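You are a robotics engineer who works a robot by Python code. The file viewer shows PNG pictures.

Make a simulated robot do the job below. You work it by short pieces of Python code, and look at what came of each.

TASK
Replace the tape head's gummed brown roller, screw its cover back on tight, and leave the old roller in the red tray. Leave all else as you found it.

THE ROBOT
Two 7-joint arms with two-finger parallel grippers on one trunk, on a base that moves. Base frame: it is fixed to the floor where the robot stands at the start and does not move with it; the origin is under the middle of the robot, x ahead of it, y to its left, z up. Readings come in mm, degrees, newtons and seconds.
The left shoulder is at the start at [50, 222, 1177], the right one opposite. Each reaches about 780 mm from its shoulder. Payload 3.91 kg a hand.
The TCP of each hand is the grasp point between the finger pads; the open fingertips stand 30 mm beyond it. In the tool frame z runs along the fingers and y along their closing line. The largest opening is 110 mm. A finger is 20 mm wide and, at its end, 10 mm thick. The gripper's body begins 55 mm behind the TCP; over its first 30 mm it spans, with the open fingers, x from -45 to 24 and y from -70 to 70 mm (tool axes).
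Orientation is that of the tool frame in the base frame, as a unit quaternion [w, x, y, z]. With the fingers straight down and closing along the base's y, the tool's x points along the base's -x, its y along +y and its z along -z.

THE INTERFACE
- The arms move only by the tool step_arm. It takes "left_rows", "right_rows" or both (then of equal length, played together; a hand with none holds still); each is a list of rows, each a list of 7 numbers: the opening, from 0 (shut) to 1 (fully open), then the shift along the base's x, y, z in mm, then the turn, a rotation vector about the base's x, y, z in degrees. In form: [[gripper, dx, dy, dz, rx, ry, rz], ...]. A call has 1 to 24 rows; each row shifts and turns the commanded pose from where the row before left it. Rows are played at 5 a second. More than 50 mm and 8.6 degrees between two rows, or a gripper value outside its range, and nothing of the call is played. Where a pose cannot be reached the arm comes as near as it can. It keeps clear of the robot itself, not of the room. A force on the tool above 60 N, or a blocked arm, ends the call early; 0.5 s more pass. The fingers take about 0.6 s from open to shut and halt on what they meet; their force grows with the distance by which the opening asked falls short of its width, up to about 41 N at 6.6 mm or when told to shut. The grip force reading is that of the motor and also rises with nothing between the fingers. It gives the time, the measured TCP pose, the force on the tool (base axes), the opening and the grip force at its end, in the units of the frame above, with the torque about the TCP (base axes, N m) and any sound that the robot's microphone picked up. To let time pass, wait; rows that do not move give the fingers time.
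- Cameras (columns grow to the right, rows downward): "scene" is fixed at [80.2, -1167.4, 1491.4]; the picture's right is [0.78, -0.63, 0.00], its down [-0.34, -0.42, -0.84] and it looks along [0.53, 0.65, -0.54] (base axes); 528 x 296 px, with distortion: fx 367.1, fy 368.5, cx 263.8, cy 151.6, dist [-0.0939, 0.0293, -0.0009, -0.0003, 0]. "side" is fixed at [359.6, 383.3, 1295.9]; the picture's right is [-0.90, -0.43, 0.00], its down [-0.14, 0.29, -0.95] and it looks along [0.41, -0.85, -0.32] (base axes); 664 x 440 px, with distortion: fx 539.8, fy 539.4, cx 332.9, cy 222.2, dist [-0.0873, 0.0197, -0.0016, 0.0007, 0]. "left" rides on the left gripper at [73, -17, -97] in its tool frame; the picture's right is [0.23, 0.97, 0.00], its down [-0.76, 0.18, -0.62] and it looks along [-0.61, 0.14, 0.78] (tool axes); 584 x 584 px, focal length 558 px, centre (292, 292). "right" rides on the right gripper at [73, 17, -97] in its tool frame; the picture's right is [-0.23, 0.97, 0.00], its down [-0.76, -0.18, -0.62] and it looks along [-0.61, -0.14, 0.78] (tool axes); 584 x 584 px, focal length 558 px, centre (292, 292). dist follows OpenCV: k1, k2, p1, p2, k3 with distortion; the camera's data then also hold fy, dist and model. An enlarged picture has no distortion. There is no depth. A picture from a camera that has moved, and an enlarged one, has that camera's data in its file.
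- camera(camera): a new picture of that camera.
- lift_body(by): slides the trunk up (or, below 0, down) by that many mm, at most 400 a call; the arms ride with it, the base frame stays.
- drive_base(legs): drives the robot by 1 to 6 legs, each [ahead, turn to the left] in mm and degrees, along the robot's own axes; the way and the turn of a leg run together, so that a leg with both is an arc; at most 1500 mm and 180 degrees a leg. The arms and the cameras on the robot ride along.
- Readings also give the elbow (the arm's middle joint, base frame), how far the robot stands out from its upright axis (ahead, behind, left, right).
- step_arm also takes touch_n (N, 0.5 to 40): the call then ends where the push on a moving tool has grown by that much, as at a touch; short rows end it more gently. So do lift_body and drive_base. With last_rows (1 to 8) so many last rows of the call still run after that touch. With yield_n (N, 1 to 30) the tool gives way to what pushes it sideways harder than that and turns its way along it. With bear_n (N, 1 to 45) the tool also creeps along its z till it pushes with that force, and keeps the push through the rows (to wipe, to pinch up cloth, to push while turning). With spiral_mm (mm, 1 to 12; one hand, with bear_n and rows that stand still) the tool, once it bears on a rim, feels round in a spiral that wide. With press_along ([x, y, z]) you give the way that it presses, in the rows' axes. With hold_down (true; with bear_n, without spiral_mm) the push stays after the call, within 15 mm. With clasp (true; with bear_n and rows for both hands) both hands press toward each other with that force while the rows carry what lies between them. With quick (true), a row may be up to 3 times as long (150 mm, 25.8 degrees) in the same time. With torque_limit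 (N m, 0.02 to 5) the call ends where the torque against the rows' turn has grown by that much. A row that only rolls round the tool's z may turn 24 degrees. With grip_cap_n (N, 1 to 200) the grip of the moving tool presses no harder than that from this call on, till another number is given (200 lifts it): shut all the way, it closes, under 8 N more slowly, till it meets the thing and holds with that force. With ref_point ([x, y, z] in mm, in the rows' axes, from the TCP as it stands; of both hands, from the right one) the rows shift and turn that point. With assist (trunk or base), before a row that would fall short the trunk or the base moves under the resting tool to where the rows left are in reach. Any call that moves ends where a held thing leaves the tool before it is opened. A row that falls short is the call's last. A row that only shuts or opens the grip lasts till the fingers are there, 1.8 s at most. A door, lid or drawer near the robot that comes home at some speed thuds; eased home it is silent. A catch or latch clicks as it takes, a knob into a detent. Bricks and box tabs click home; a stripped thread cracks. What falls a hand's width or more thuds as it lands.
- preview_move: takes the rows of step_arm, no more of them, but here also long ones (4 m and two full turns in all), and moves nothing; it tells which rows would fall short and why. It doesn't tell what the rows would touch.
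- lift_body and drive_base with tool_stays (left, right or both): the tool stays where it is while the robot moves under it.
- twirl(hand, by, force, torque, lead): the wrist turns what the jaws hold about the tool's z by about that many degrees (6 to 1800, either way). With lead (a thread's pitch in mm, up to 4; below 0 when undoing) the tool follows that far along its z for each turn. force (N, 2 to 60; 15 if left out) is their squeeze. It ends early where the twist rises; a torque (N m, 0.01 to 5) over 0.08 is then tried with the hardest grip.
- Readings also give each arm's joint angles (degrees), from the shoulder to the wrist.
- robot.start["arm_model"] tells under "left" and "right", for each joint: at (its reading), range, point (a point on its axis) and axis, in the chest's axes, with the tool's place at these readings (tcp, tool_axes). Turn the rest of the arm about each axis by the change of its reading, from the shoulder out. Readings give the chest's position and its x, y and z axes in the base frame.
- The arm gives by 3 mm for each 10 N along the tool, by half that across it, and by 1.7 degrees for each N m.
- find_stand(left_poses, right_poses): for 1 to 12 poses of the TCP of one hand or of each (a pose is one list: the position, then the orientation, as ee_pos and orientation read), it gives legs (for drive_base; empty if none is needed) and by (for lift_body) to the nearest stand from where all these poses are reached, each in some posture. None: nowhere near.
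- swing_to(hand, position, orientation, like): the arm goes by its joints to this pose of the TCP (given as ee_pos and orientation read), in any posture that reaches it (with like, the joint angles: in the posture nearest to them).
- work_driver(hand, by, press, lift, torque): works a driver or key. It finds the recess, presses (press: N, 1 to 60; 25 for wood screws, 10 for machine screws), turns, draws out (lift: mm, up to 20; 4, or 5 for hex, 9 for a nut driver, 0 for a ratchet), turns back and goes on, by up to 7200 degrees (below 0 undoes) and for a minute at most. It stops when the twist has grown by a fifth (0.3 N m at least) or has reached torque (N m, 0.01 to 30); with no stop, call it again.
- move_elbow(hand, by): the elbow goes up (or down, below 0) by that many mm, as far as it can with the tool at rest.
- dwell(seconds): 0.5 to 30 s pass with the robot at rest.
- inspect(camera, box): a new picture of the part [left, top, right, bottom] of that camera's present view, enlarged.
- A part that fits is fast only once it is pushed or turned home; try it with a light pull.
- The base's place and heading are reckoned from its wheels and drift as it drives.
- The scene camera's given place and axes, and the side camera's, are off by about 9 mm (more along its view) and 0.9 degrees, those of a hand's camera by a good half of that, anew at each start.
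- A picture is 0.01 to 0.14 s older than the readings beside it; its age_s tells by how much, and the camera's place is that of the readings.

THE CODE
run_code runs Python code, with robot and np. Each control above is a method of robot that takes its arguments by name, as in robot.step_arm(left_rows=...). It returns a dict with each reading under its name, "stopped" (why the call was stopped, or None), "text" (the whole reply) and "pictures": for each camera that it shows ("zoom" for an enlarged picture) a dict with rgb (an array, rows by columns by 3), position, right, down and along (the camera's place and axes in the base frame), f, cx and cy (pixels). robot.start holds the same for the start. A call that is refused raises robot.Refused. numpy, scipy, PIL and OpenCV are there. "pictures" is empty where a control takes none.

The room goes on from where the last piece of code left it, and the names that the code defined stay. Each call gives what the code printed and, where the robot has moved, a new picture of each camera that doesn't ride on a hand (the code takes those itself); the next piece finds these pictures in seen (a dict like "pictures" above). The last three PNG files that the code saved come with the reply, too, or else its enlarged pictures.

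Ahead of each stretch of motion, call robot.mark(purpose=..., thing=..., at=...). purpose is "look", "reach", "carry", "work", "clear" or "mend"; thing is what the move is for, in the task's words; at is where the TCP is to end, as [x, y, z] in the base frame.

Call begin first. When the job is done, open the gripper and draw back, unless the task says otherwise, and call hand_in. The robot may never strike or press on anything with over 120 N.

Request:
begin()

```text
The code runs in /workdir/runs/start0.
clock: 0.0
left_ee_pos: [335.3, -64.2, 1121.1]
left_orientation: [0.0, -0.001, 1.0, 0.001]
left_force: [-0.4, 0.3, 0.2]
left_moment: [0.0, 0.02, -0.01]
left_gripper_width: 110.2
left_gripper_force: 0.0
left_joint angles: [116.9, 4.2, -91.6, 94.7, -63.3, 88.3, -90.2]
left_elbow: [315.8, 223.2, 1313.2]
right_ee_pos: [249.9, -381.1, 1153.0]
right_orientation: [0.0, 0.0, 1.0, 0.0]
right_force: [0.2, -0.6, 0.1]
right_moment: [0.03, -0.05, -0.01]
right_gripper_width: 110.1
right_gripper_force: 0.1
right_joint angles: [47.4, 102.4, -14.8, 125.1, -62.5, 111.1, -146.3]
right_elbow: [20.4, -512.4, 1231.5]
trunk travel left (down, up): [-419.0, 64.0]
robot x, y, heading: [0.2, -0.6, -0.2]
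stands out: [390.0, 293.0, 293.0, 582.0]
chest position: [0.2, -0.2, 1178.0]
chest axes: [[1.0, 0.0, 0.0], [0.0, 1.0, 0.0], [0.0, 0.0, 1.0]]
at 0 s; pictures: scene, side
```

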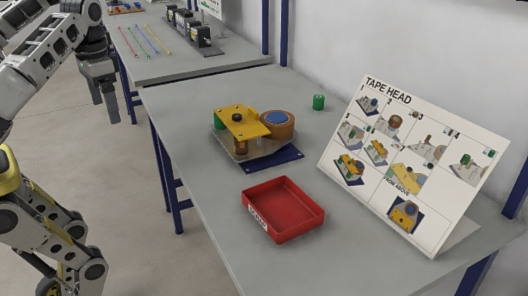

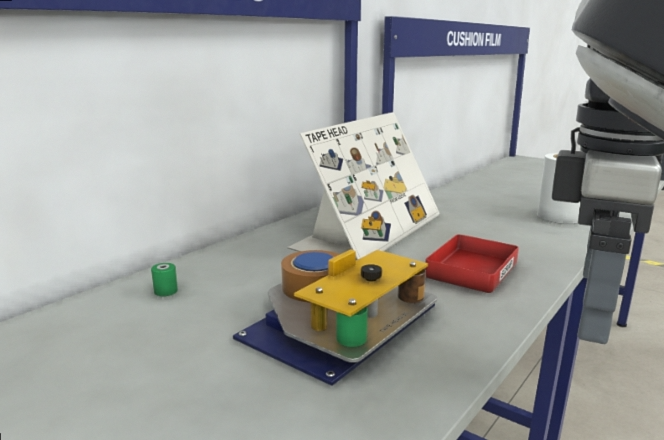

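```python
from PIL import Image
import cv2
def sv(p,n): Image.fromarray(np.asarray(p['rgb']).astype(np.uint8)).save(n)
r=robot.inspect(camera='scene',box=[310,60,520,270]); z1=r['pictures']['zoom']; sv(z1,'a.png')
print(r['text']); print({k:v for k,v in z1.items() if k!='rgb'}, z1['rgb'].shape)
r=robot.inspect(camera='scene',box=[200,85,320,185]); z2=r['pictures']['zoom']; sv(z2,'b.png')
r=robot.inspect(camera='side',box=[225,230,450,390]); z3=r['pictures']['zoom']; sv(z3,'c.png')
print(robot.start.keys())
print(robot.start['arm_model'])
```

```text
1.35 times; it has an f, cx and cy of its own
{'position': array([   80.2, -1167.4,  1491.4]), 'right': array([ 0.7767, -0.6298,  0.    ]), 'down': array([-0.3418, -0.4216, -0.8399]), 'along': array([ 0.529 ,  0.6524, -0.5427]), 'f': 494.8, 'cx': 145.8, 'cy': 128.5, 'age_s': 0.039} (296, 528, 3)
dict_keys(['stopped', 'text', 'clock', 'left_ee_pos', 'left_orientation', 'left_force', 'left_moment', 'left_gripper_width', 'left_gripper_force', 'left_joint angles', 'left_elbow', 'right_ee_pos', 'right_orientation', 'right_force', 'right_moment', 'right_gripper_width', 'right_gripper_force', 'right_joint angles', 'right_elbow', 'trunk travel left (down, up)', 'robot x, y, heading', 'stands out', 'chest position', 'chest axes', 'pictures', 'arm_model'])
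{'left': {'at': [116.87, 4.19, -91.59, 94.7, -63.26, 88.33, -90.22], 'range': [[-66.0, 170.0], [-23.0, 147.0], [-147.0, 147.0], [2.0, 144.0], [-164.0, 164.0], [-115.0, 115.0], [-172.0, 172.0]], 'point': [[50.0, 157.8, 0.0], [50.0, 222.2, 0.0], [129.4, 228.8, 40.2], [316.3, 224.0, 134.3], [334.6, 131.7, 140.7], [335.5, -64.0, 135.0], [335.5, -64.0, 80.0]], 'axis': [[0.0, -1.0, 0.0], [-0.452, 0.0, 0.892], [-0.8896, -0.0731, -0.4508], [0.45, 0.0277, -0.8926], [-0.0045, 0.9996, 0.0287], [1.0, 0.0045, 0.0001], [-0.0001, 0.0004, 1.0]], 'slides': [False, False, False, False, False, False, False], 'tcp': [335.5, -64.1, -55.0], 'tool_axes': [[-1.0, -0.0006, -0.0001], [-0.0006, 1.0, -0.0004], [0.0001, -0.0004, -1.0]]}, 'right': {'at': [47.42, 102.4, -14.83, 125.13, -62.49, 111.12, -146.35], 'range': [[-66.0, 170.0], [-23.0, 147.0], [-147.0, 147.0], [2.0, 144.0], [-164.0, 164.0], [-115.0, 115.0], [-172.0, 172.0]], 'point': [[50.0, -157.8, 0.0], [50.0, -222.2, 0.0], [35.9, -309.4, 13.0], [19.7, -514.0, 54.1], [98.3, -482.9, 95.9], [250.4, -381.7, 166.5], [250.4, -381.7, 111.5]], 'axis': [[0.0, -1.0, 0.0], [-0.6766, 0.0, -0.7364], [-0.1582, -0.9767, 0.1453], [-0.5221, 0.2076, 0.8272], [0.7764, 0.5171, 0.3603], [-0.5542, 0.8324, -0.0003], [0.0002, -0.0002, -1.0]], 'slides': [False, False, False, False, False, False, False], 'tcp': [250.4, -381.7, -23.5], 'tool_axes': [[-1.0, -0.0001, -0.0002], [-0.0001, 1.0, -0.0002], [0.0002, -0.0002, -1.0]]}}
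at 0 s; pictures: a.png, b.png, c.png
```

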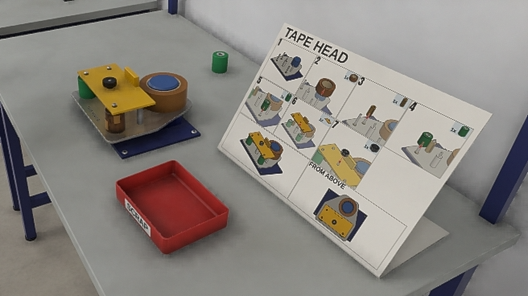

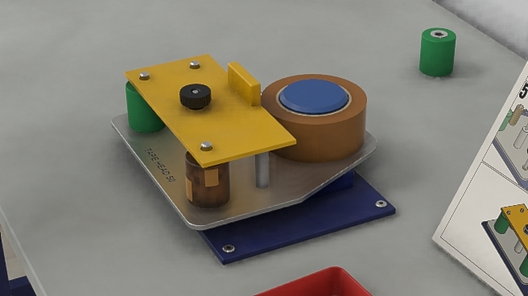

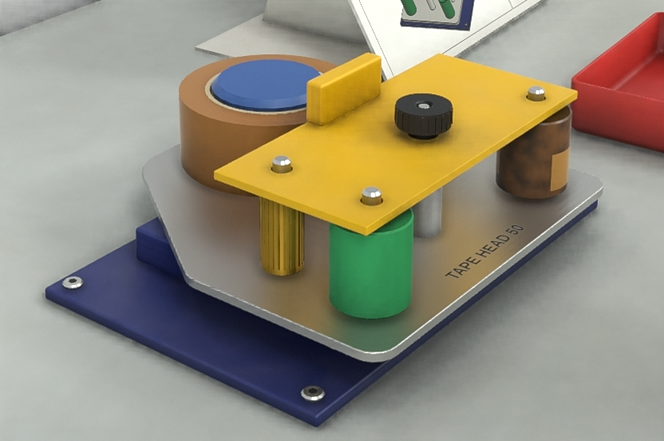

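```python
def zoom(cam,box,n=None,scale=1):
    r=robot.inspect(camera=cam,box=box); z=r['pictures']['zoom']
    if n:
        im=Image.fromarray(np.asarray(z['rgb']).astype(np.uint8))
        if scale!=1: im=im.resize((int(im.width*scale),int(im.height*scale)),Image.LANCZOS)
        im.save(n)
    return z
zoom('scene',[345,80,435,135],'a.png',2)
zoom('scene',[400,110,500,190],'b.png',2)
zoom('scene',[325,115,440,200],'c.png',2);
```

```text
at 0 s; pictures: a.png, b.png, c.png
```

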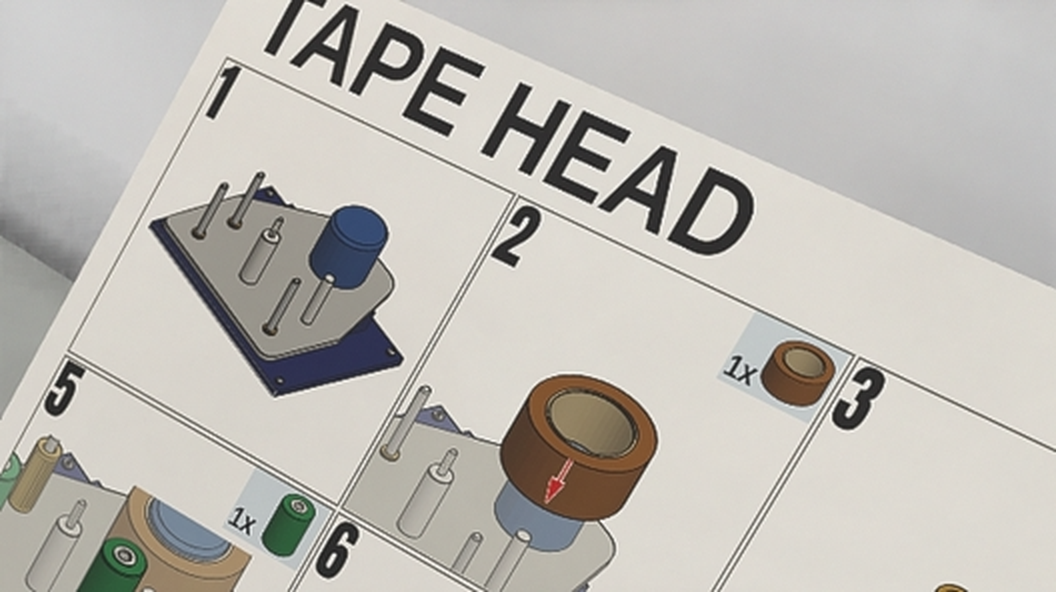

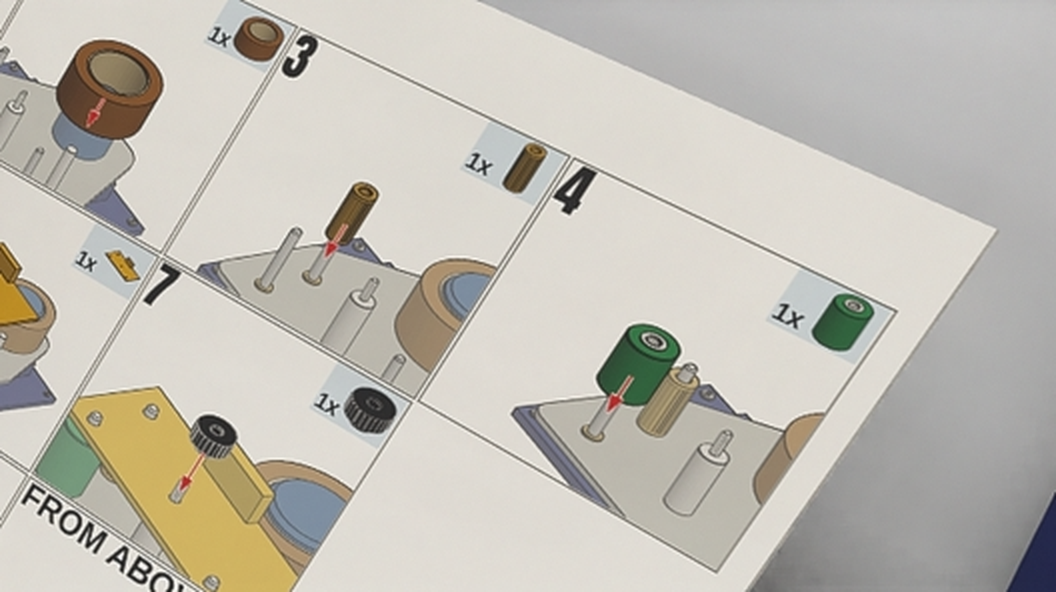

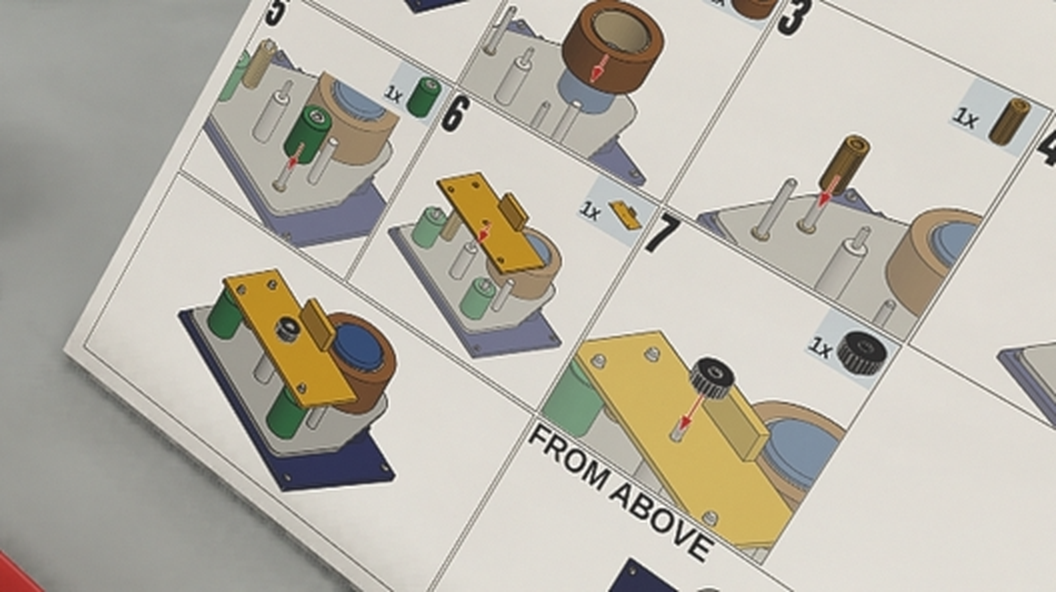

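```python
zoom('side',[305,120,420,195],'a.png',2)
zoom('side',[325,170,440,250],'b.png',2)
zoom('side',[130,250,200,305],'c.png',1);
```

```text
at 0 s; pictures: a.png, b.png, c.png
```

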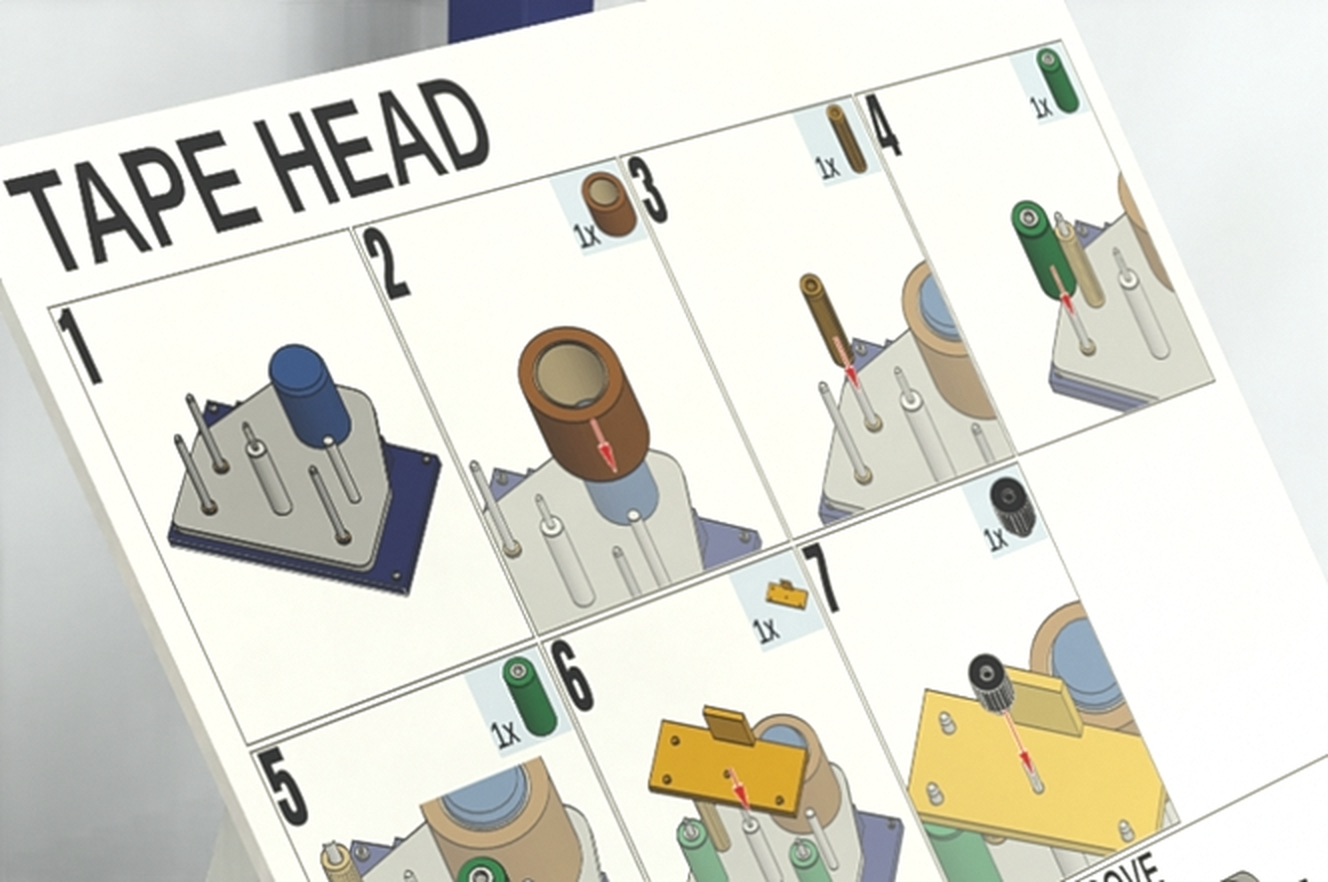

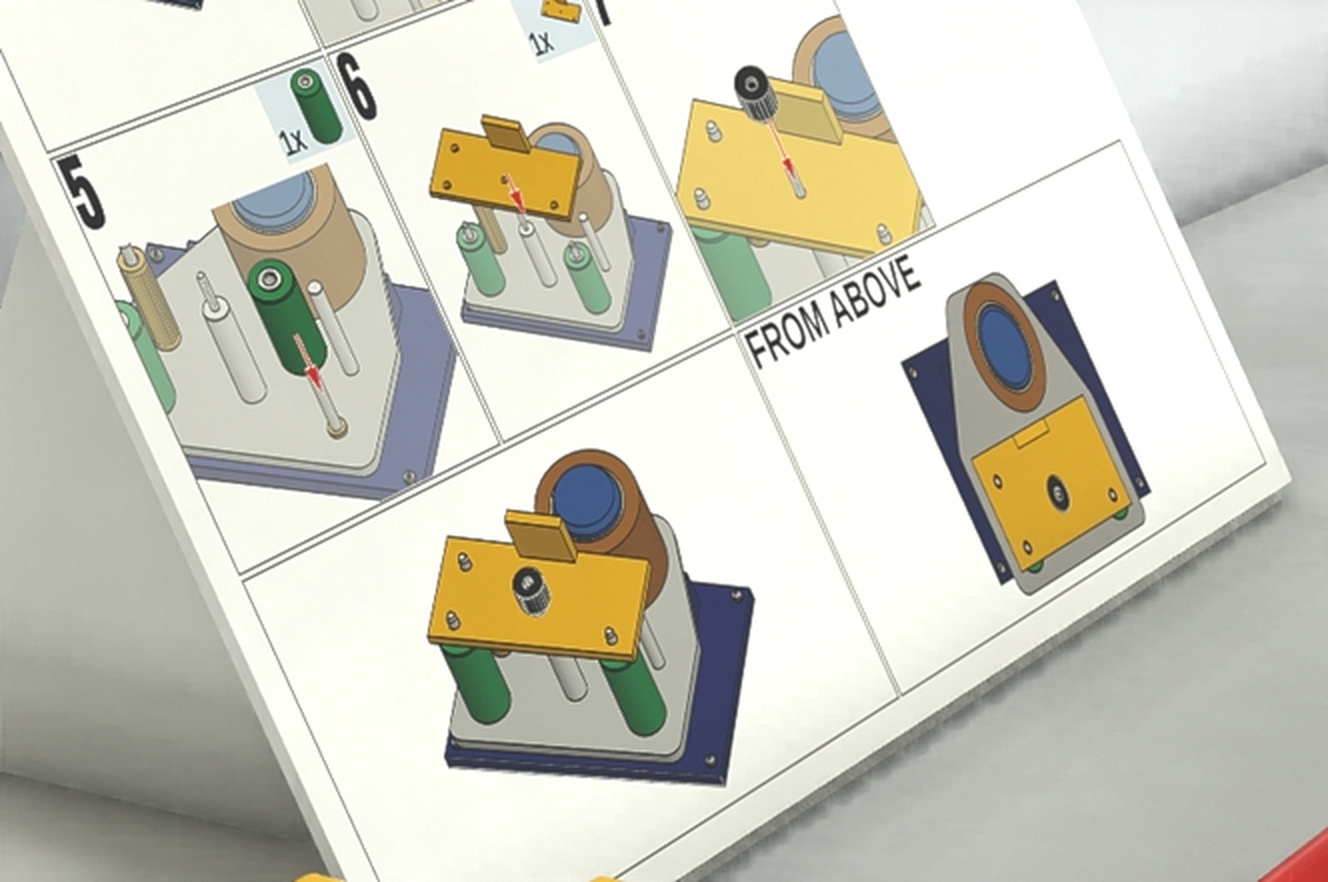

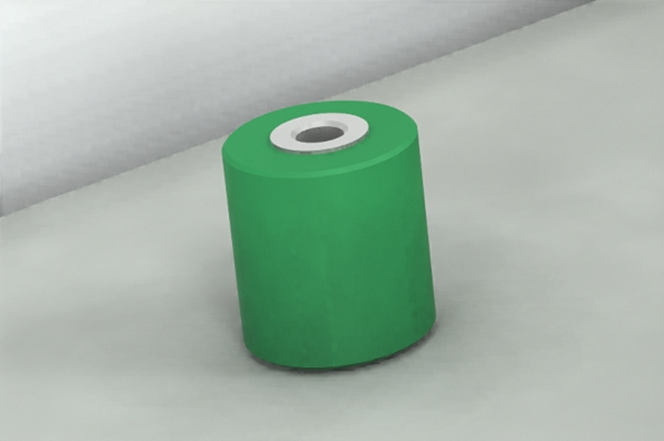

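```python
zs=zoom('scene',[205,98,293,148],'a.png',2)
zd=zoom('side',[292,243,432,335],'b.png',2)
zs2=zoom('scene',[275,80,363,130],'c.png',2)
for z in (zs,zd,zs2): print({k:v for k,v in z.items() if k!='rgb'})
```

```text
{'position': array([   80.2, -1167.4,  1491.4]), 'right': array([ 0.7767, -0.6298,  0.    ]), 'down': array([-0.3418, -0.4216, -0.8399]), 'along': array([ 0.529 ,  0.6524, -0.5427]), 'f': 2173.3, 'cx': 351.9, 'cy': 317.1, 'age_s': 0.039}
{'position': array([ 359.6,  383.3, 1295.9]), 'right': array([-0.9005, -0.4349,  0.    ]), 'down': array([-0.1398,  0.2895, -0.9469]), 'along': array([ 0.4118, -0.8527, -0.3215]), 'f': 2542.9, 'cx': 193.8, 'cy': -96.8, 'age_s': 0.019}
{'position': array([   80.2, -1167.4,  1491.4]), 'right': array([ 0.7767, -0.6298,  0.    ]), 'down': array([-0.3418, -0.4216, -0.8399]), 'along': array([ 0.529 ,  0.6524, -0.5427]), 'f': 2154.6, 'cx': -63.2, 'cy': 422.4, 'age_s': 0.039}
at 0 s; pictures: a.png, b.png, c.png
```

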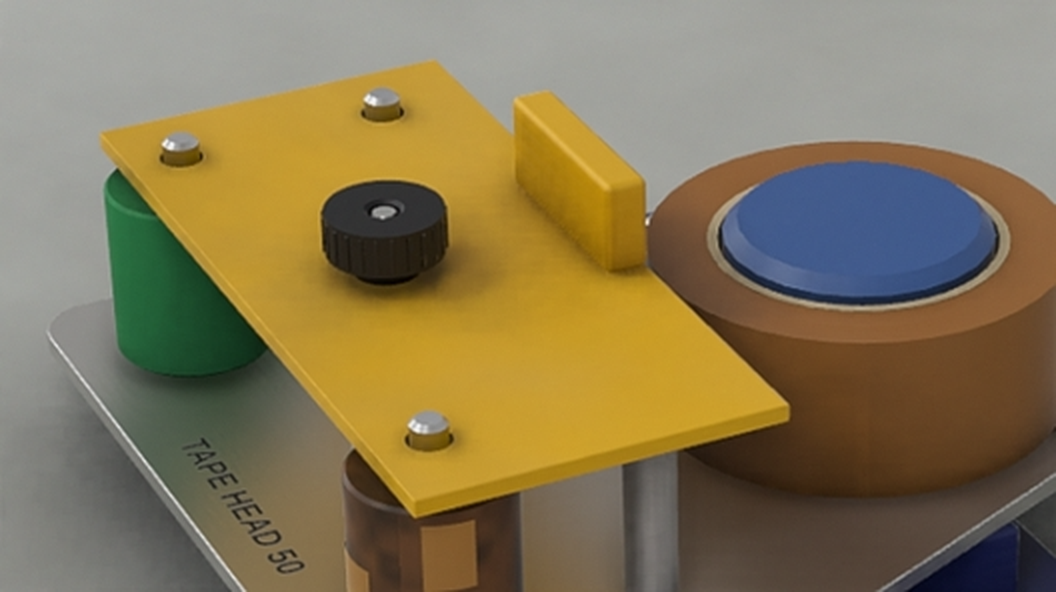

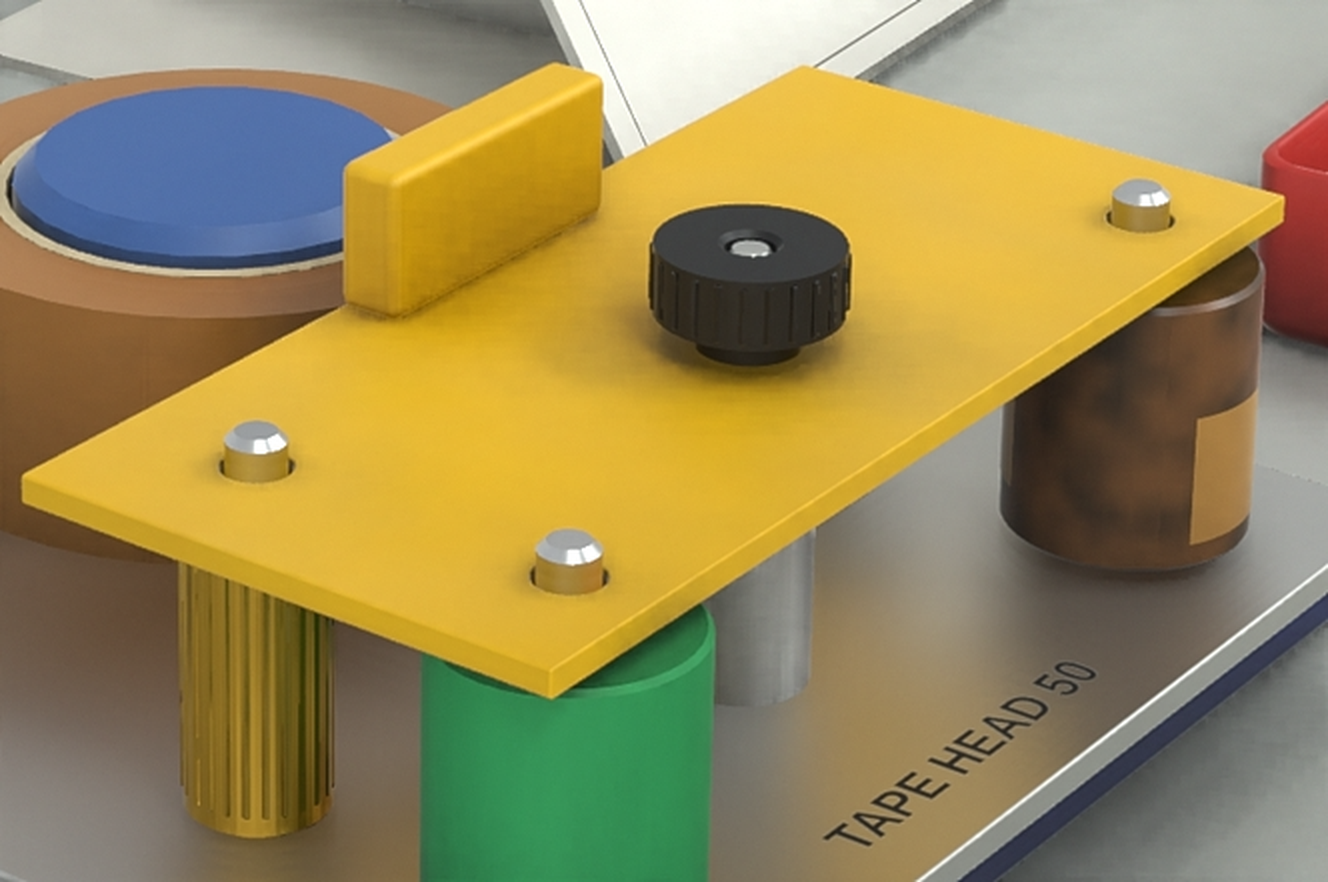

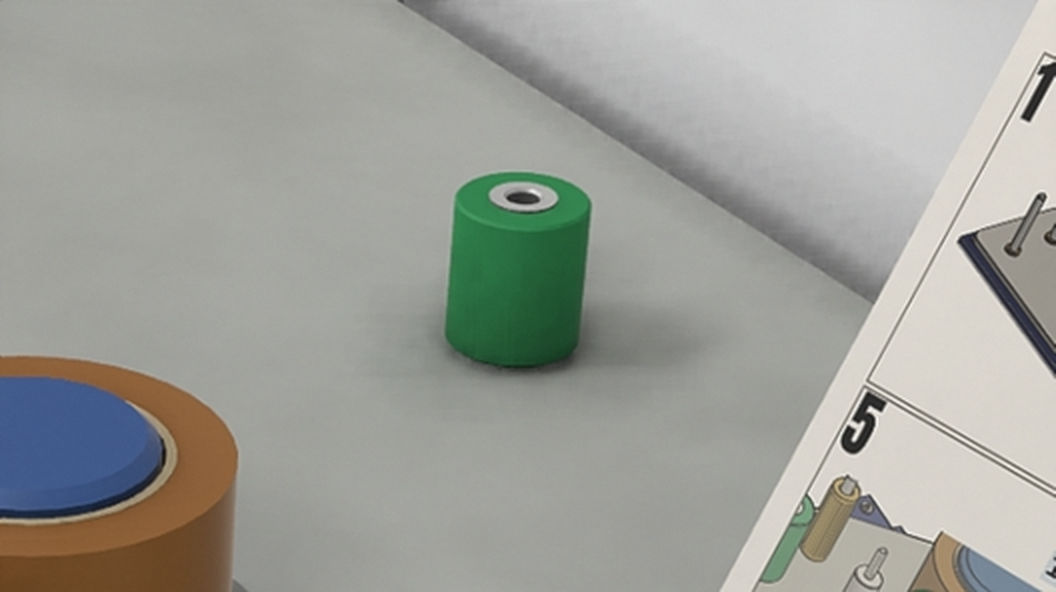

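```python
np.set_printoptions(precision=1,suppress=True,linewidth=150)
def ray(p,u,v,s=1):
    # u,v in a picture scaled by s
    u=(u+0.5)/s-0.5 if s!=1 else u; v=(v+0.5)/s-0.5 if s!=1 else v
    if 'dist' in p and p.get('dist') is not None:
        K=np.array([[p['f'],0,p['cx']],[0,p.get('fy',p['f']),p['cy']],[0,0,1.]])
        x,y=cv2.undistortPoints(np.array([[[u,v]]],float),K,np.array(p['dist'],float))[0,0]
    else: x,y=(u-p['cx'])/p['f'],(v-p['cy'])/p['f']
    d=np.array(p['along'])+x*np.array(p['right'])+y*np.array(p['down'])
    return np.array(p['position'],float),d/np.linalg.norm(d)
def tri(*rs):
    A=np.zeros((3,3));b=np.zeros(3)
    for o,d in rs:
        M=np.eye(3)-np.outer(d,d);A+=M;b+=M@o
    x=np.linalg.solve(A,b)
    return x,[float(np.linalg.norm(np.cross(x-o,d))) for o,d in rs]
def onz(r,z):
    o,d=r;return o+d*(z-o[2])/d[2]
def proj(p,X,s=1):
    d=np.array(X,float)-p['position']; z=d@p['along']
    u=p['cx']+p['f']*(d@p['right'])/z; v=p['cy']+p['f']*(d@p['down'])/z
    return np.array([(u+0.5)*s-0.5,(v+0.5)*s-0.5])
pts={'pinG':((180,139),(569,540)),'pinK':((382,94),(256,431)),'pinB':((428,418),(1141,187)),'nut':((384,208),(751,242)),
'c_G':((101,133),(553,672)),'c_K':((436,61),(23,474)),'c_far':((789,405),(805,66)),'c_B':((415,502),(1284,197)),
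'tabK':((531,96),(372,168)),'tabF':((626,182),(578,71))}
P={}
for k,(a,b) in pts.items():
    P[k],e=tri(ray(zs,*a,2),ray(zd,*b,2));print(k,P[k],np.round(e,1))
zd2=zoom('side',[130,250,200,305])
print('new top',tri(ray(zs2,523,196,2),ray(zd2,320,132)))
print('new bot',tri(ray(zs2,512,338,2),ray(zd2,341,333)))
# screws
print('screw B-front',onz(ray(z2,229,247),870))
S=robot.start['pictures']['scene'];D=robot.start['pictures']['side']
print({k:v for k,v in S.items() if k!='rgb'})
zt1=zoom('scene',[230,170,340,250],'a.png',2)
zt2=zoom('side',[415,225,530,300],'b.png',2)
zt3=zoom('side',[540,190,664,360],'c.png',2)
```

```text
pinG [ 638.2 -243.6  954.3] [8.2 8.2]
pinK [ 697.1 -256.7  954.5] [8.3 8.3]
pinB [ 602.3 -408.7  954.2] [7.6 7.6]
nut [ 644.6 -331.9  966.5] [8. 8.]
c_G [ 629.  -216.2  948.2] [8.8 8.8]
c_K [ 728.7 -238.7  948.4] [8.3 8.3]
c_far [ 681.4 -452.3  948. ] [7.9 7.9]
c_B [ 582.7 -429.8  947.7] [7.6 7.6]
tabK [ 705.3 -316.3  974.3] [7.6 7.6]
tabF [ 693.1 -372.4  974.1] [8.2 8.2]
new top (array([1046.3, -303.3,  905.1]), [8.476114232648042, 8.476114232648225])
new bot (array([1046.8, -302.8,  853.5]), [9.151950474603037, 9.151950474602923])
screw B-front [ 593.7 -461.9  870. ]
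{'position': array([   80.2, -1167.4,  1491.4]), 'right': array([ 0.8, -0.6,  0. ]), 'down': array([-0.3, -0.4, -0.8]), 'along': array([ 0.5,  0.7, -0.5]), 'f': 367.1, 'cx': 263.8, 'cy': 151.6, 'fy': 368.5, 'dist': array([-0.1,  0. , -0. , -0. ,  0. ]), 'model': 'radial', 'age_s': 0.039}
at 0 s; pictures: a.png, b.png, c.png
```

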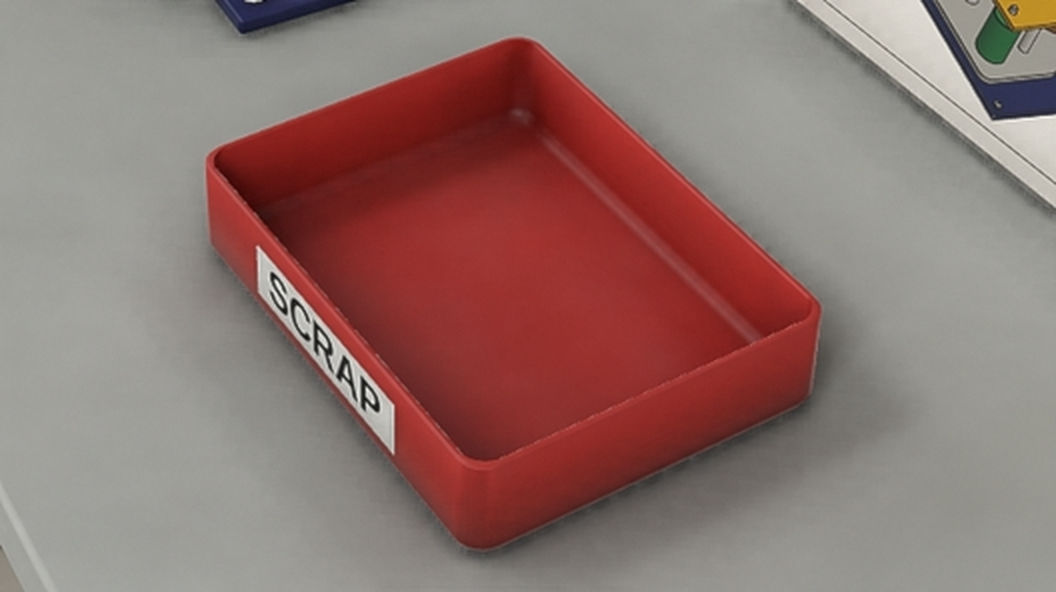

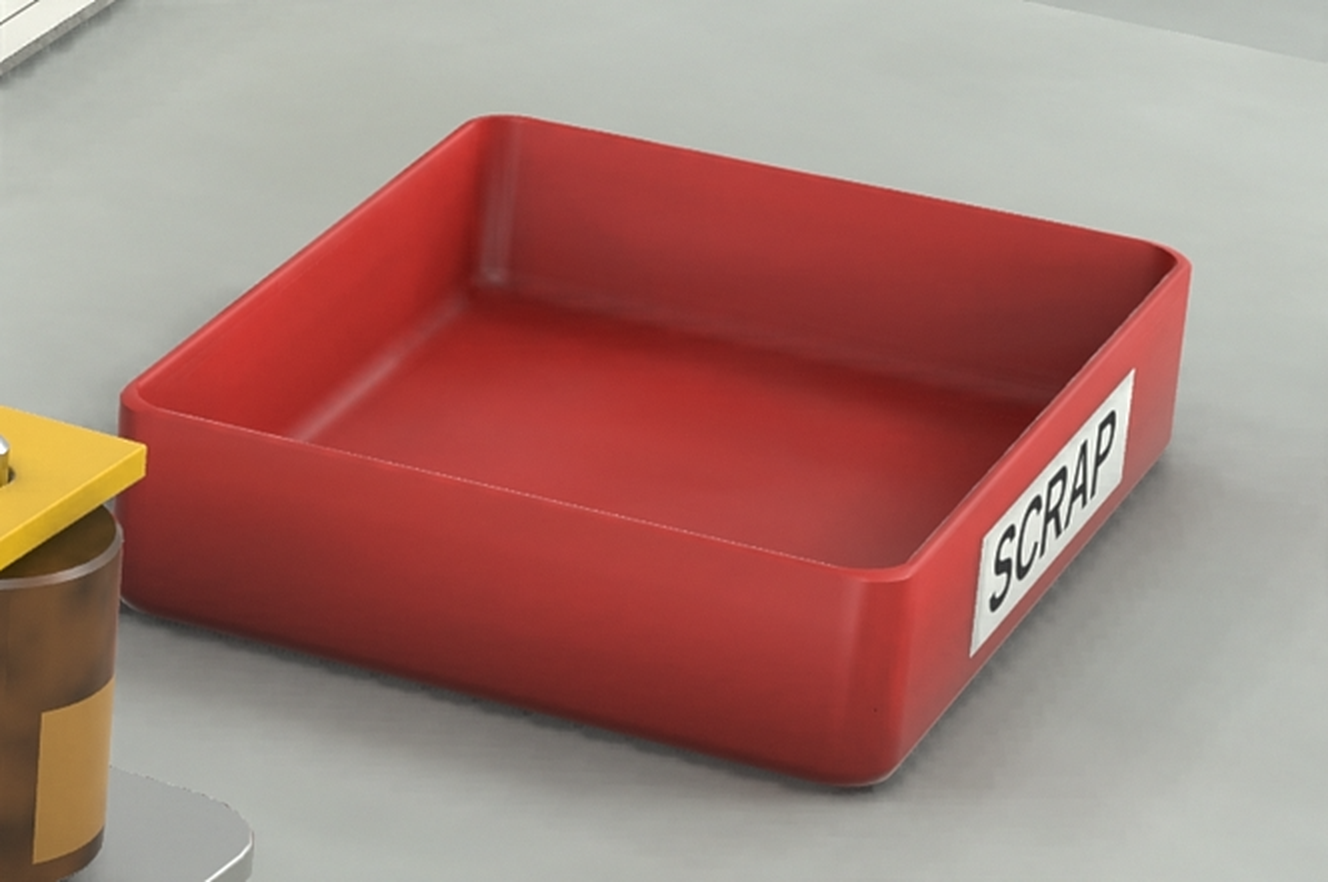

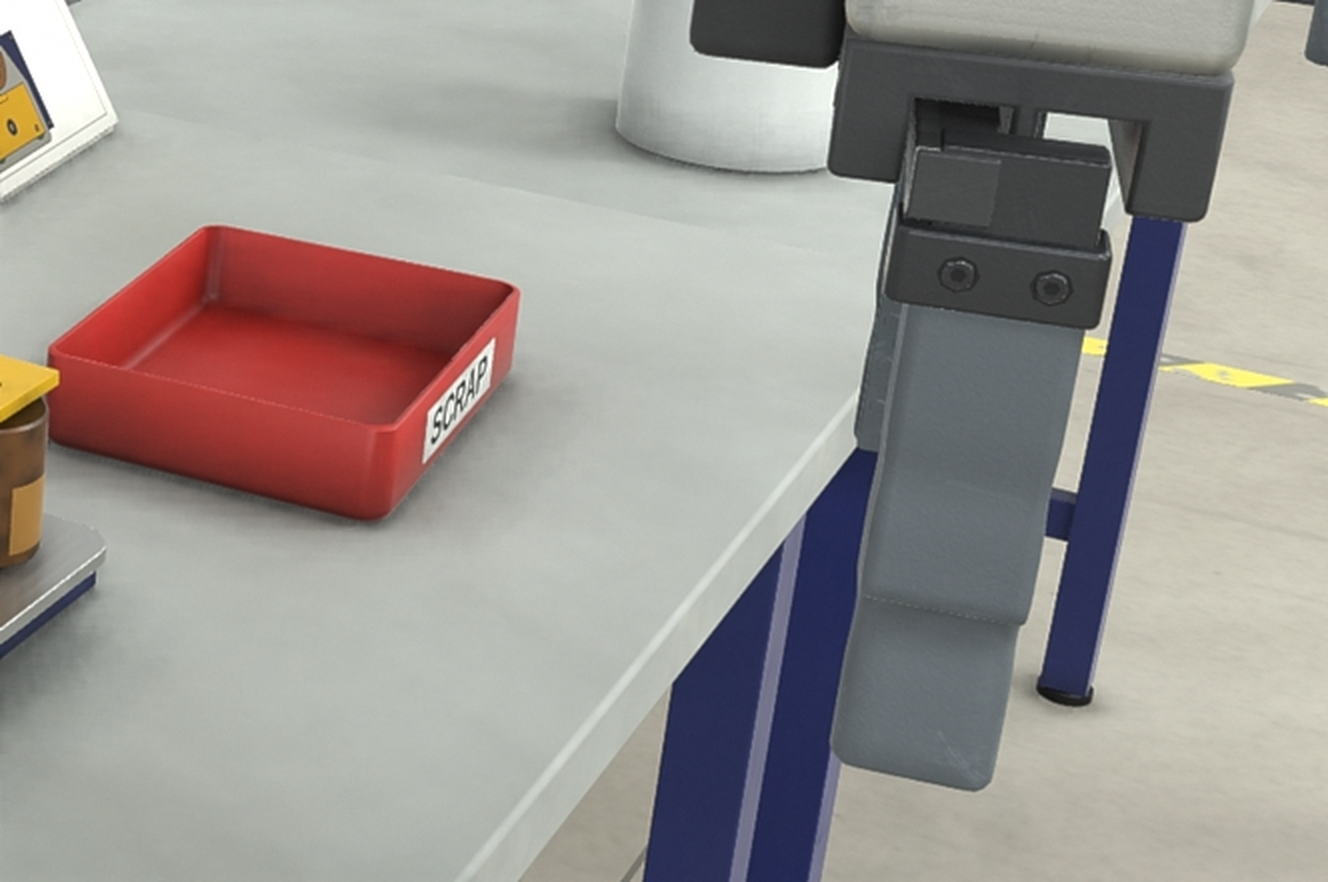

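```python
for k,(a,b) in {'FL':((211,156),(885,574)),'BL':((522,40),(127,395)),'BR':((817,307),(490,117)),'FR':((478,465),(1180,252))}.items():
    print(k,tri(ray(zt1,*a,2),ray(zt2,*b,2)))
print('FRbot',tri(ray(zt1,478,548,2),ray(zt2,1166,455,2)))
for uv in [(138,90),(241,295),(275,65),(527,225),(317,166),(432,260),(482,222)]:
    print(uv,onz(ray(S,*uv),855))
for uv in [(440,439),(583,275),(0,322),(200,247)]:
    print(uv,onz(ray(D,*uv),850))
print('sign top', tri(ray(S,365,74),ray(D,302,133)), tri(ray(S,510,140),ray(D,395,112)))
L=robot.camera(camera='left')['pictures']['left'];sv(L,'a.png')
Rr=robot.camera(camera='right')['pictures']['right'];sv(Rr,'b.png')
print({k:v for k,v in L.items() if k!='rgb'});print({k:v for k,v in Rr.items() if k!='rgb'})
zoom('scene',[0,0,528,296],'c.png',2);
```

```text
FL (array([ 494.6, -559.1,  890.7]), [7.174842034159486, 7.174842034159404])
BL (array([ 625.1, -578.2,  891.2]), [6.316282238116829, 6.316282238116965])
BR (array([ 602.5, -747.4,  890.8]), [6.760675181600331, 6.760675181600496])
FR (array([ 471.1, -729.7,  890.1]), [6.485300849666671, 6.485300849666742])
FRbot (array([ 471.1, -728.5,  851.3]), [8.542038342307679, 8.54203834230757])
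(138, 90) [584.2 329.7 855. ]
(241, 295) [ 331.2 -785.1  855. ]
(275, 65) [1250.8  186.4  855. ]
(527, 225) [ 1002.8 -1087.7   855. ]
(317, 166) [ 775.  -565.5  855. ]
(432, 260) [ 712.2 -985.3  855. ]
(482, 222) [  923.3 -1005.2   855. ]
(440, 439) [ 468.1 -133.2  850. ]
(583, 275) [ 330.3 -718.8  850. ]
(0, 322) [1210.2  -75.2  850. ]
(200, 247) [1126.4 -509.4  850. ]
sign top (array([ 905.5, -594.6, 1117.6]), [6.074792010614039, 6.0747920106143]) (array([  848.5, -1006.4,  1118. ]), [6.71036632326277, 6.710366323262717])
{'position': array([ 262.4,  -81. , 1219.1]), 'right': array([-0.2,  1. ,  0. ]), 'down': array([0.8, 0.2, 0.6]), 'along': array([ 0.6,  0.1, -0.8]), 'f': 558.3, 'cx': 292.0, 'cy': 292.0, 'age_s': 0.016}
{'position': array([ 176.2, -364. , 1251.5]), 'right': array([0.2, 1. , 0. ]), 'down': array([ 0.8, -0.2,  0.6]), 'along': array([ 0.6, -0.1, -0.8]), 'f': 558.3, 'cx': 292.0, 'cy': 292.0, 'age_s': 0.023}
at 0 s; pictures: a.png, b.png, c.png
```

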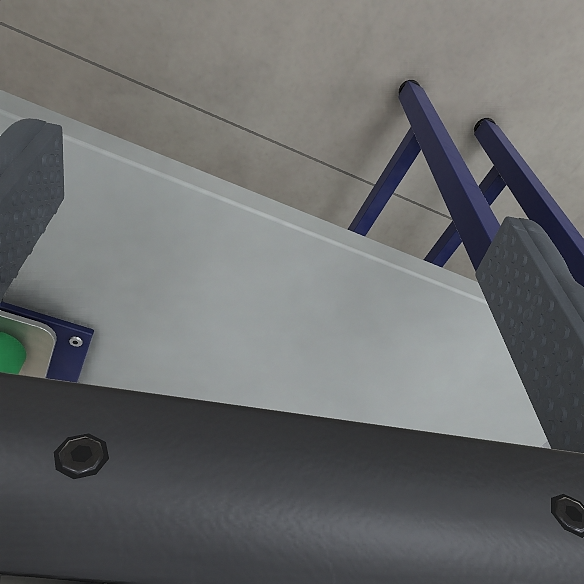

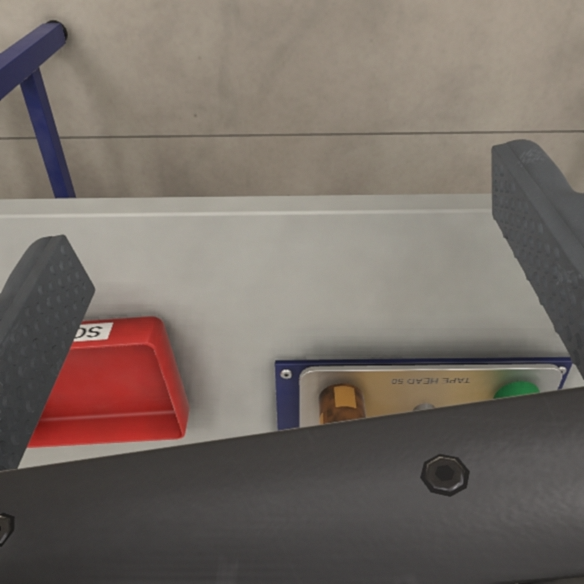

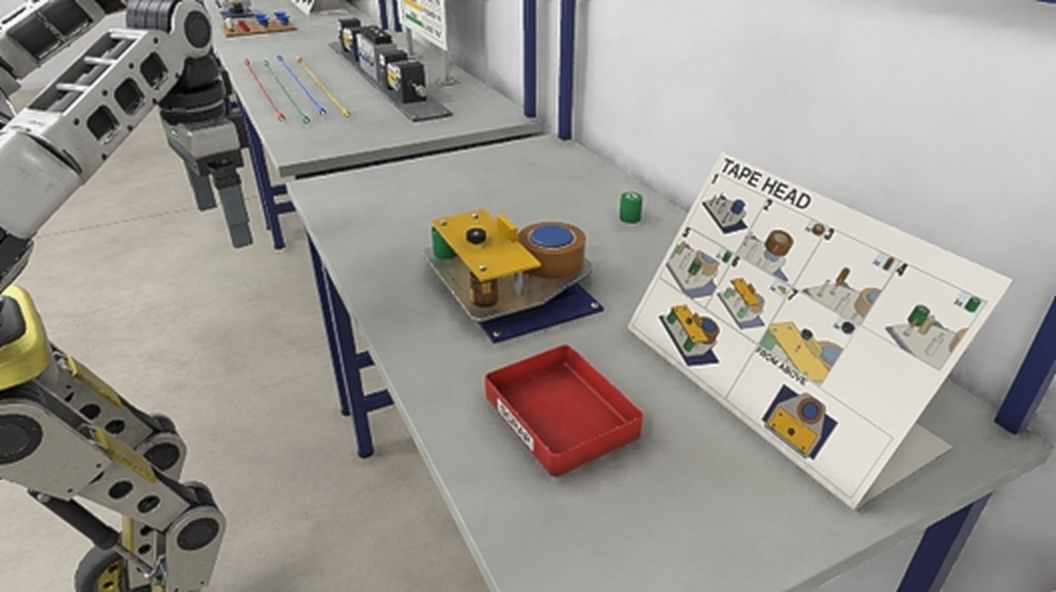

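```python
from scipy.spatial.transform import Rotation as Rot
from scipy.optimize import least_squares
TH=np.radians(-12.5); U=np.array([np.cos(TH),np.sin(TH),0]); V=np.array([-np.sin(TH),np.cos(TH),0]); Z=np.array([0,0,1.])
def uv(p): return np.array([p@U,p@V,p[2]])
def xy(u,v,z): return u*U+v*V+z*Z
R0=np.array([[-1,0,0],[0,1,0],[0,0,-1.]])
def ori(yaw,tilt=0,roll=0):
    return Rot.from_euler('z',yaw,degrees=True).as_matrix()@Rot.from_euler('y',-tilt,degrees=True).as_matrix()@R0@Rot.from_euler('z',roll,degrees=True).as_matrix()
def quat(R):
    q=Rot.from_matrix(R).as_quat();return [float(q[3]),float(q[0]),float(q[1]),float(q[2])]
def mat(q): return Rot.from_quat([q[1],q[2],q[3],q[0]]).as_matrix()
def pose(p,R): return [float(x) for x in p]+quat(R)
for k in P: print(k,uv(P[k]))
new=np.array([1046.5,-303,895])
for hand in ('left','right'):
    for t in (0,20,30,45,60):
        try:
            r=robot.find_stand(**{hand+'_poses':[pose(new,ori(-12.5,t))]}); print(hand,t,r['text'])
        except robot.Refused as e: print(hand,t,e)
r=robot.find_stand(right_poses=[pose(P['nut']+[0,0,15],ori(-12.5)),pose([548,-654,895],ori(-12.5))],left_poses=[pose([699,-344,982],ori(-102.5))]);print(r['text'])
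for y in (-150,-100,-50,0):
    for uvp in [(108,268),(20,170),(18,155),(78,208)]:
        o,d=ray(S,*uvp); print(y,uvp,o+d*(y-o[1])/d[1],end='; ')
    print()
```

```text
pinG [675.8 -99.7 954.3]
pinK [736.1 -99.7 954.5]
pinB [ 676.5 -268.7  954.2]
nut [ 701.1 -184.6  966.5]
c_G [660.9 -74.9 948.2]
c_K [763.1 -75.4 948.4]
c_far [ 763.1 -294.1  948. ]
c_B [ 661.9 -293.5  947.7]
tabK [ 757.  -156.2  974.3]
tabF [ 757.3 -213.5  974.1]
left 0 legs: None
by: None
left 20 legs: [[0.0, -53.1], [375.0, 0.0], [0.0, -6.9]]
by: -100.0
left 30 legs: [[0.0, -53.1], [375.0, 0.0], [0.0, -6.9]]
by: -100.0
left 45 legs: [[0.0, -53.1], [375.0, 0.0], [0.0, -6.9]]
by: -100.0
left 60 legs: [[0.0, -45.0], [318.2, 0.0], [0.0, -15.0]]
by: -100.0
right 0 legs: None
by: None
right 20 legs: [[0.0, -33.7], [270.4, 0.0], [0.0, 93.7]]
by: -100.0
right 30 legs: [[0.0, -33.7], [270.4, 0.0], [0.0, 93.7]]
by: -100.0
right 45 legs: [[0.0, -33.7], [270.4, 0.0], [0.0, 93.7]]
by: -100.0
right 60 legs: [[0.0, 14.0], [309.2, 0.0], [0.0, 16.0]]
by: -100.0
legs: [[0.0, -45.0], [318.2, 0.0], [0.0, 30.0]]
by: 0.0
-150 (108, 268) [ 183.2 -150.   441.4]; -150 (20, 170) [  56.4 -150.   931. ]; -150 (18, 155) [  66.1 -150.   975.3]; -150 (78, 208) [ 160.6 -150.   739.5]; 
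-100 (108, 268) [ 188.2 -100.   389.8]; -100 (20, 170) [  55.2 -100.   903.4]; -100 (18, 155) [  65.4 -100.   950. ]; -100 (78, 208) [ 164.5 -100.   702.5]; 
-50 (108, 268) [193.3 -50.  338.2]; -50 (20, 170) [ 54.  -50.  875.9]; -50 (18, 155) [ 64.7 -50.  924.6]; -50 (78, 208) [168.4 -50.  665.5]; 
0 (108, 268) [198.4   0.  286.6]; 0 (20, 170) [ 52.9   0.  848.3]; 0 (18, 155) [ 64.    0.  899.2]; 0 (78, 208) [172.4   0.  628.6];
at 0 s; pictures: scene, side
```

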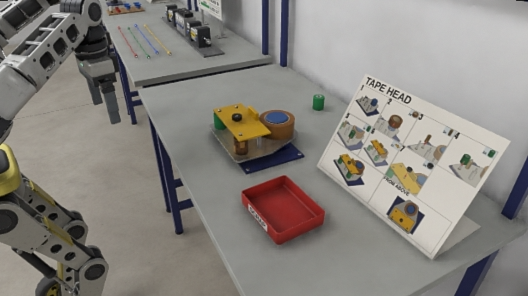

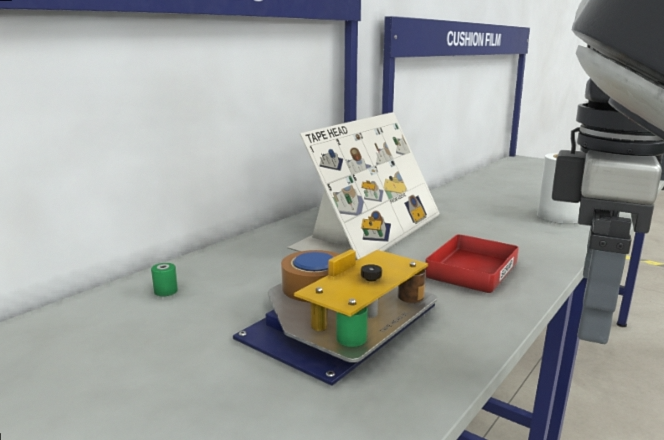

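```python
zb=zoom('scene',[0,90,200,296],'a.png',2)
AM=robot.start['arm_model']
def fk(hand,q,all=False):
    m=AM[hand];R=np.eye(3);t=np.zeros(3);pts=[]
    for i in range(7):
        a=np.array(m['axis'][i]);a=a/np.linalg.norm(a);p=np.array(m['point'][i])
        pts.append(R@p+t)
        Ri=Rot.from_rotvec(a*np.radians(q[i]-m['at'][i])).as_matrix()
        t=t+R@(p-Ri@p);R=R@Ri
    out=(R@np.array(m['tcp'])+t,R@np.array(m['tool_axes']).T)
    return out+(pts,) if all else out
def ik(hand,p,R,stand,q0=None,margin=3):
    # stand: x,y,heading,chest z
    Rc=Rot.from_euler('z',stand[2],degrees=True).as_matrix()
    pl=Rc.T@(np.array(p)-np.array([stand[0],stand[1],stand[3]]));Rl=Rc.T@R
    rg=np.array(AM[hand]['range']);lo=rg[:,0]+margin;hi=rg[:,1]-margin
    q0=np.clip(np.array(AM[hand]['at'] if q0 is None else q0,float),lo+.1,hi-.1)
    def f(q):
        a,b=fk(hand,q)
        return np.r_[a-pl,200*Rot.from_matrix(b@Rl.T).as_rotvec(),0.003*(q-q0)]
    s=least_squares(f,q0,bounds=(lo,hi),max_nfev=60)
    return s.x,np.linalg.norm(s.fun[:6])
for h in('left','right'):
    a,b,pts_=fk(h,AM[h]['at'],True)
    q=np.array(AM[h]['at']);
    for e in (2,20,30,40,60,144):
        q[3]=e;a,b,pp=fk(h,q,True);print(h,e,np.linalg.norm(pp[5]-pp[1]))
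print(fk('left',[0,0,0,0,0,0,0]),fk('right',[0,0,0,0,0,0,0]))
print(fk('left',[0,0,0,90,0,0,0]),fk('right',[0,0,0,90,0,0,0]))
```

```text
left 2 586.1369770287995
left 20 583.5839254461351
left 30 575.939530904672
left 40 563.9131598298981
left 60 527.1136282048135
left 144 219.19049186780563
right 2 586.2788155927636
right 20 583.7248752575034
right 30 576.0784752689012
right 40 564.0490359902618
right 60 527.240279439143
right 144 219.24111405686946
(array([  50.2,  222.3, -775.5]), array([[-1., -0.,  0.],
       [-0.,  1.,  0.],
       [-0.,  0., -1.]])) (array([  50.1, -222.1, -775.7]), array([[-1.,  0.,  0.],
       [ 0.,  1., -0.],
       [-0., -0., -1.]]))
(array([ 548. ,  222.3, -317.5]), array([[ 0., -0.,  1.],
       [-0.,  1.,  0.],
       [-1., -0.,  0.]])) (array([ 548.1, -222.1, -317.6]), array([[ 0.,  0.,  1.],
       [-0.,  1., -0.],
       [-1., -0.,  0.]]))
at 0 s; pictures: a.png
```

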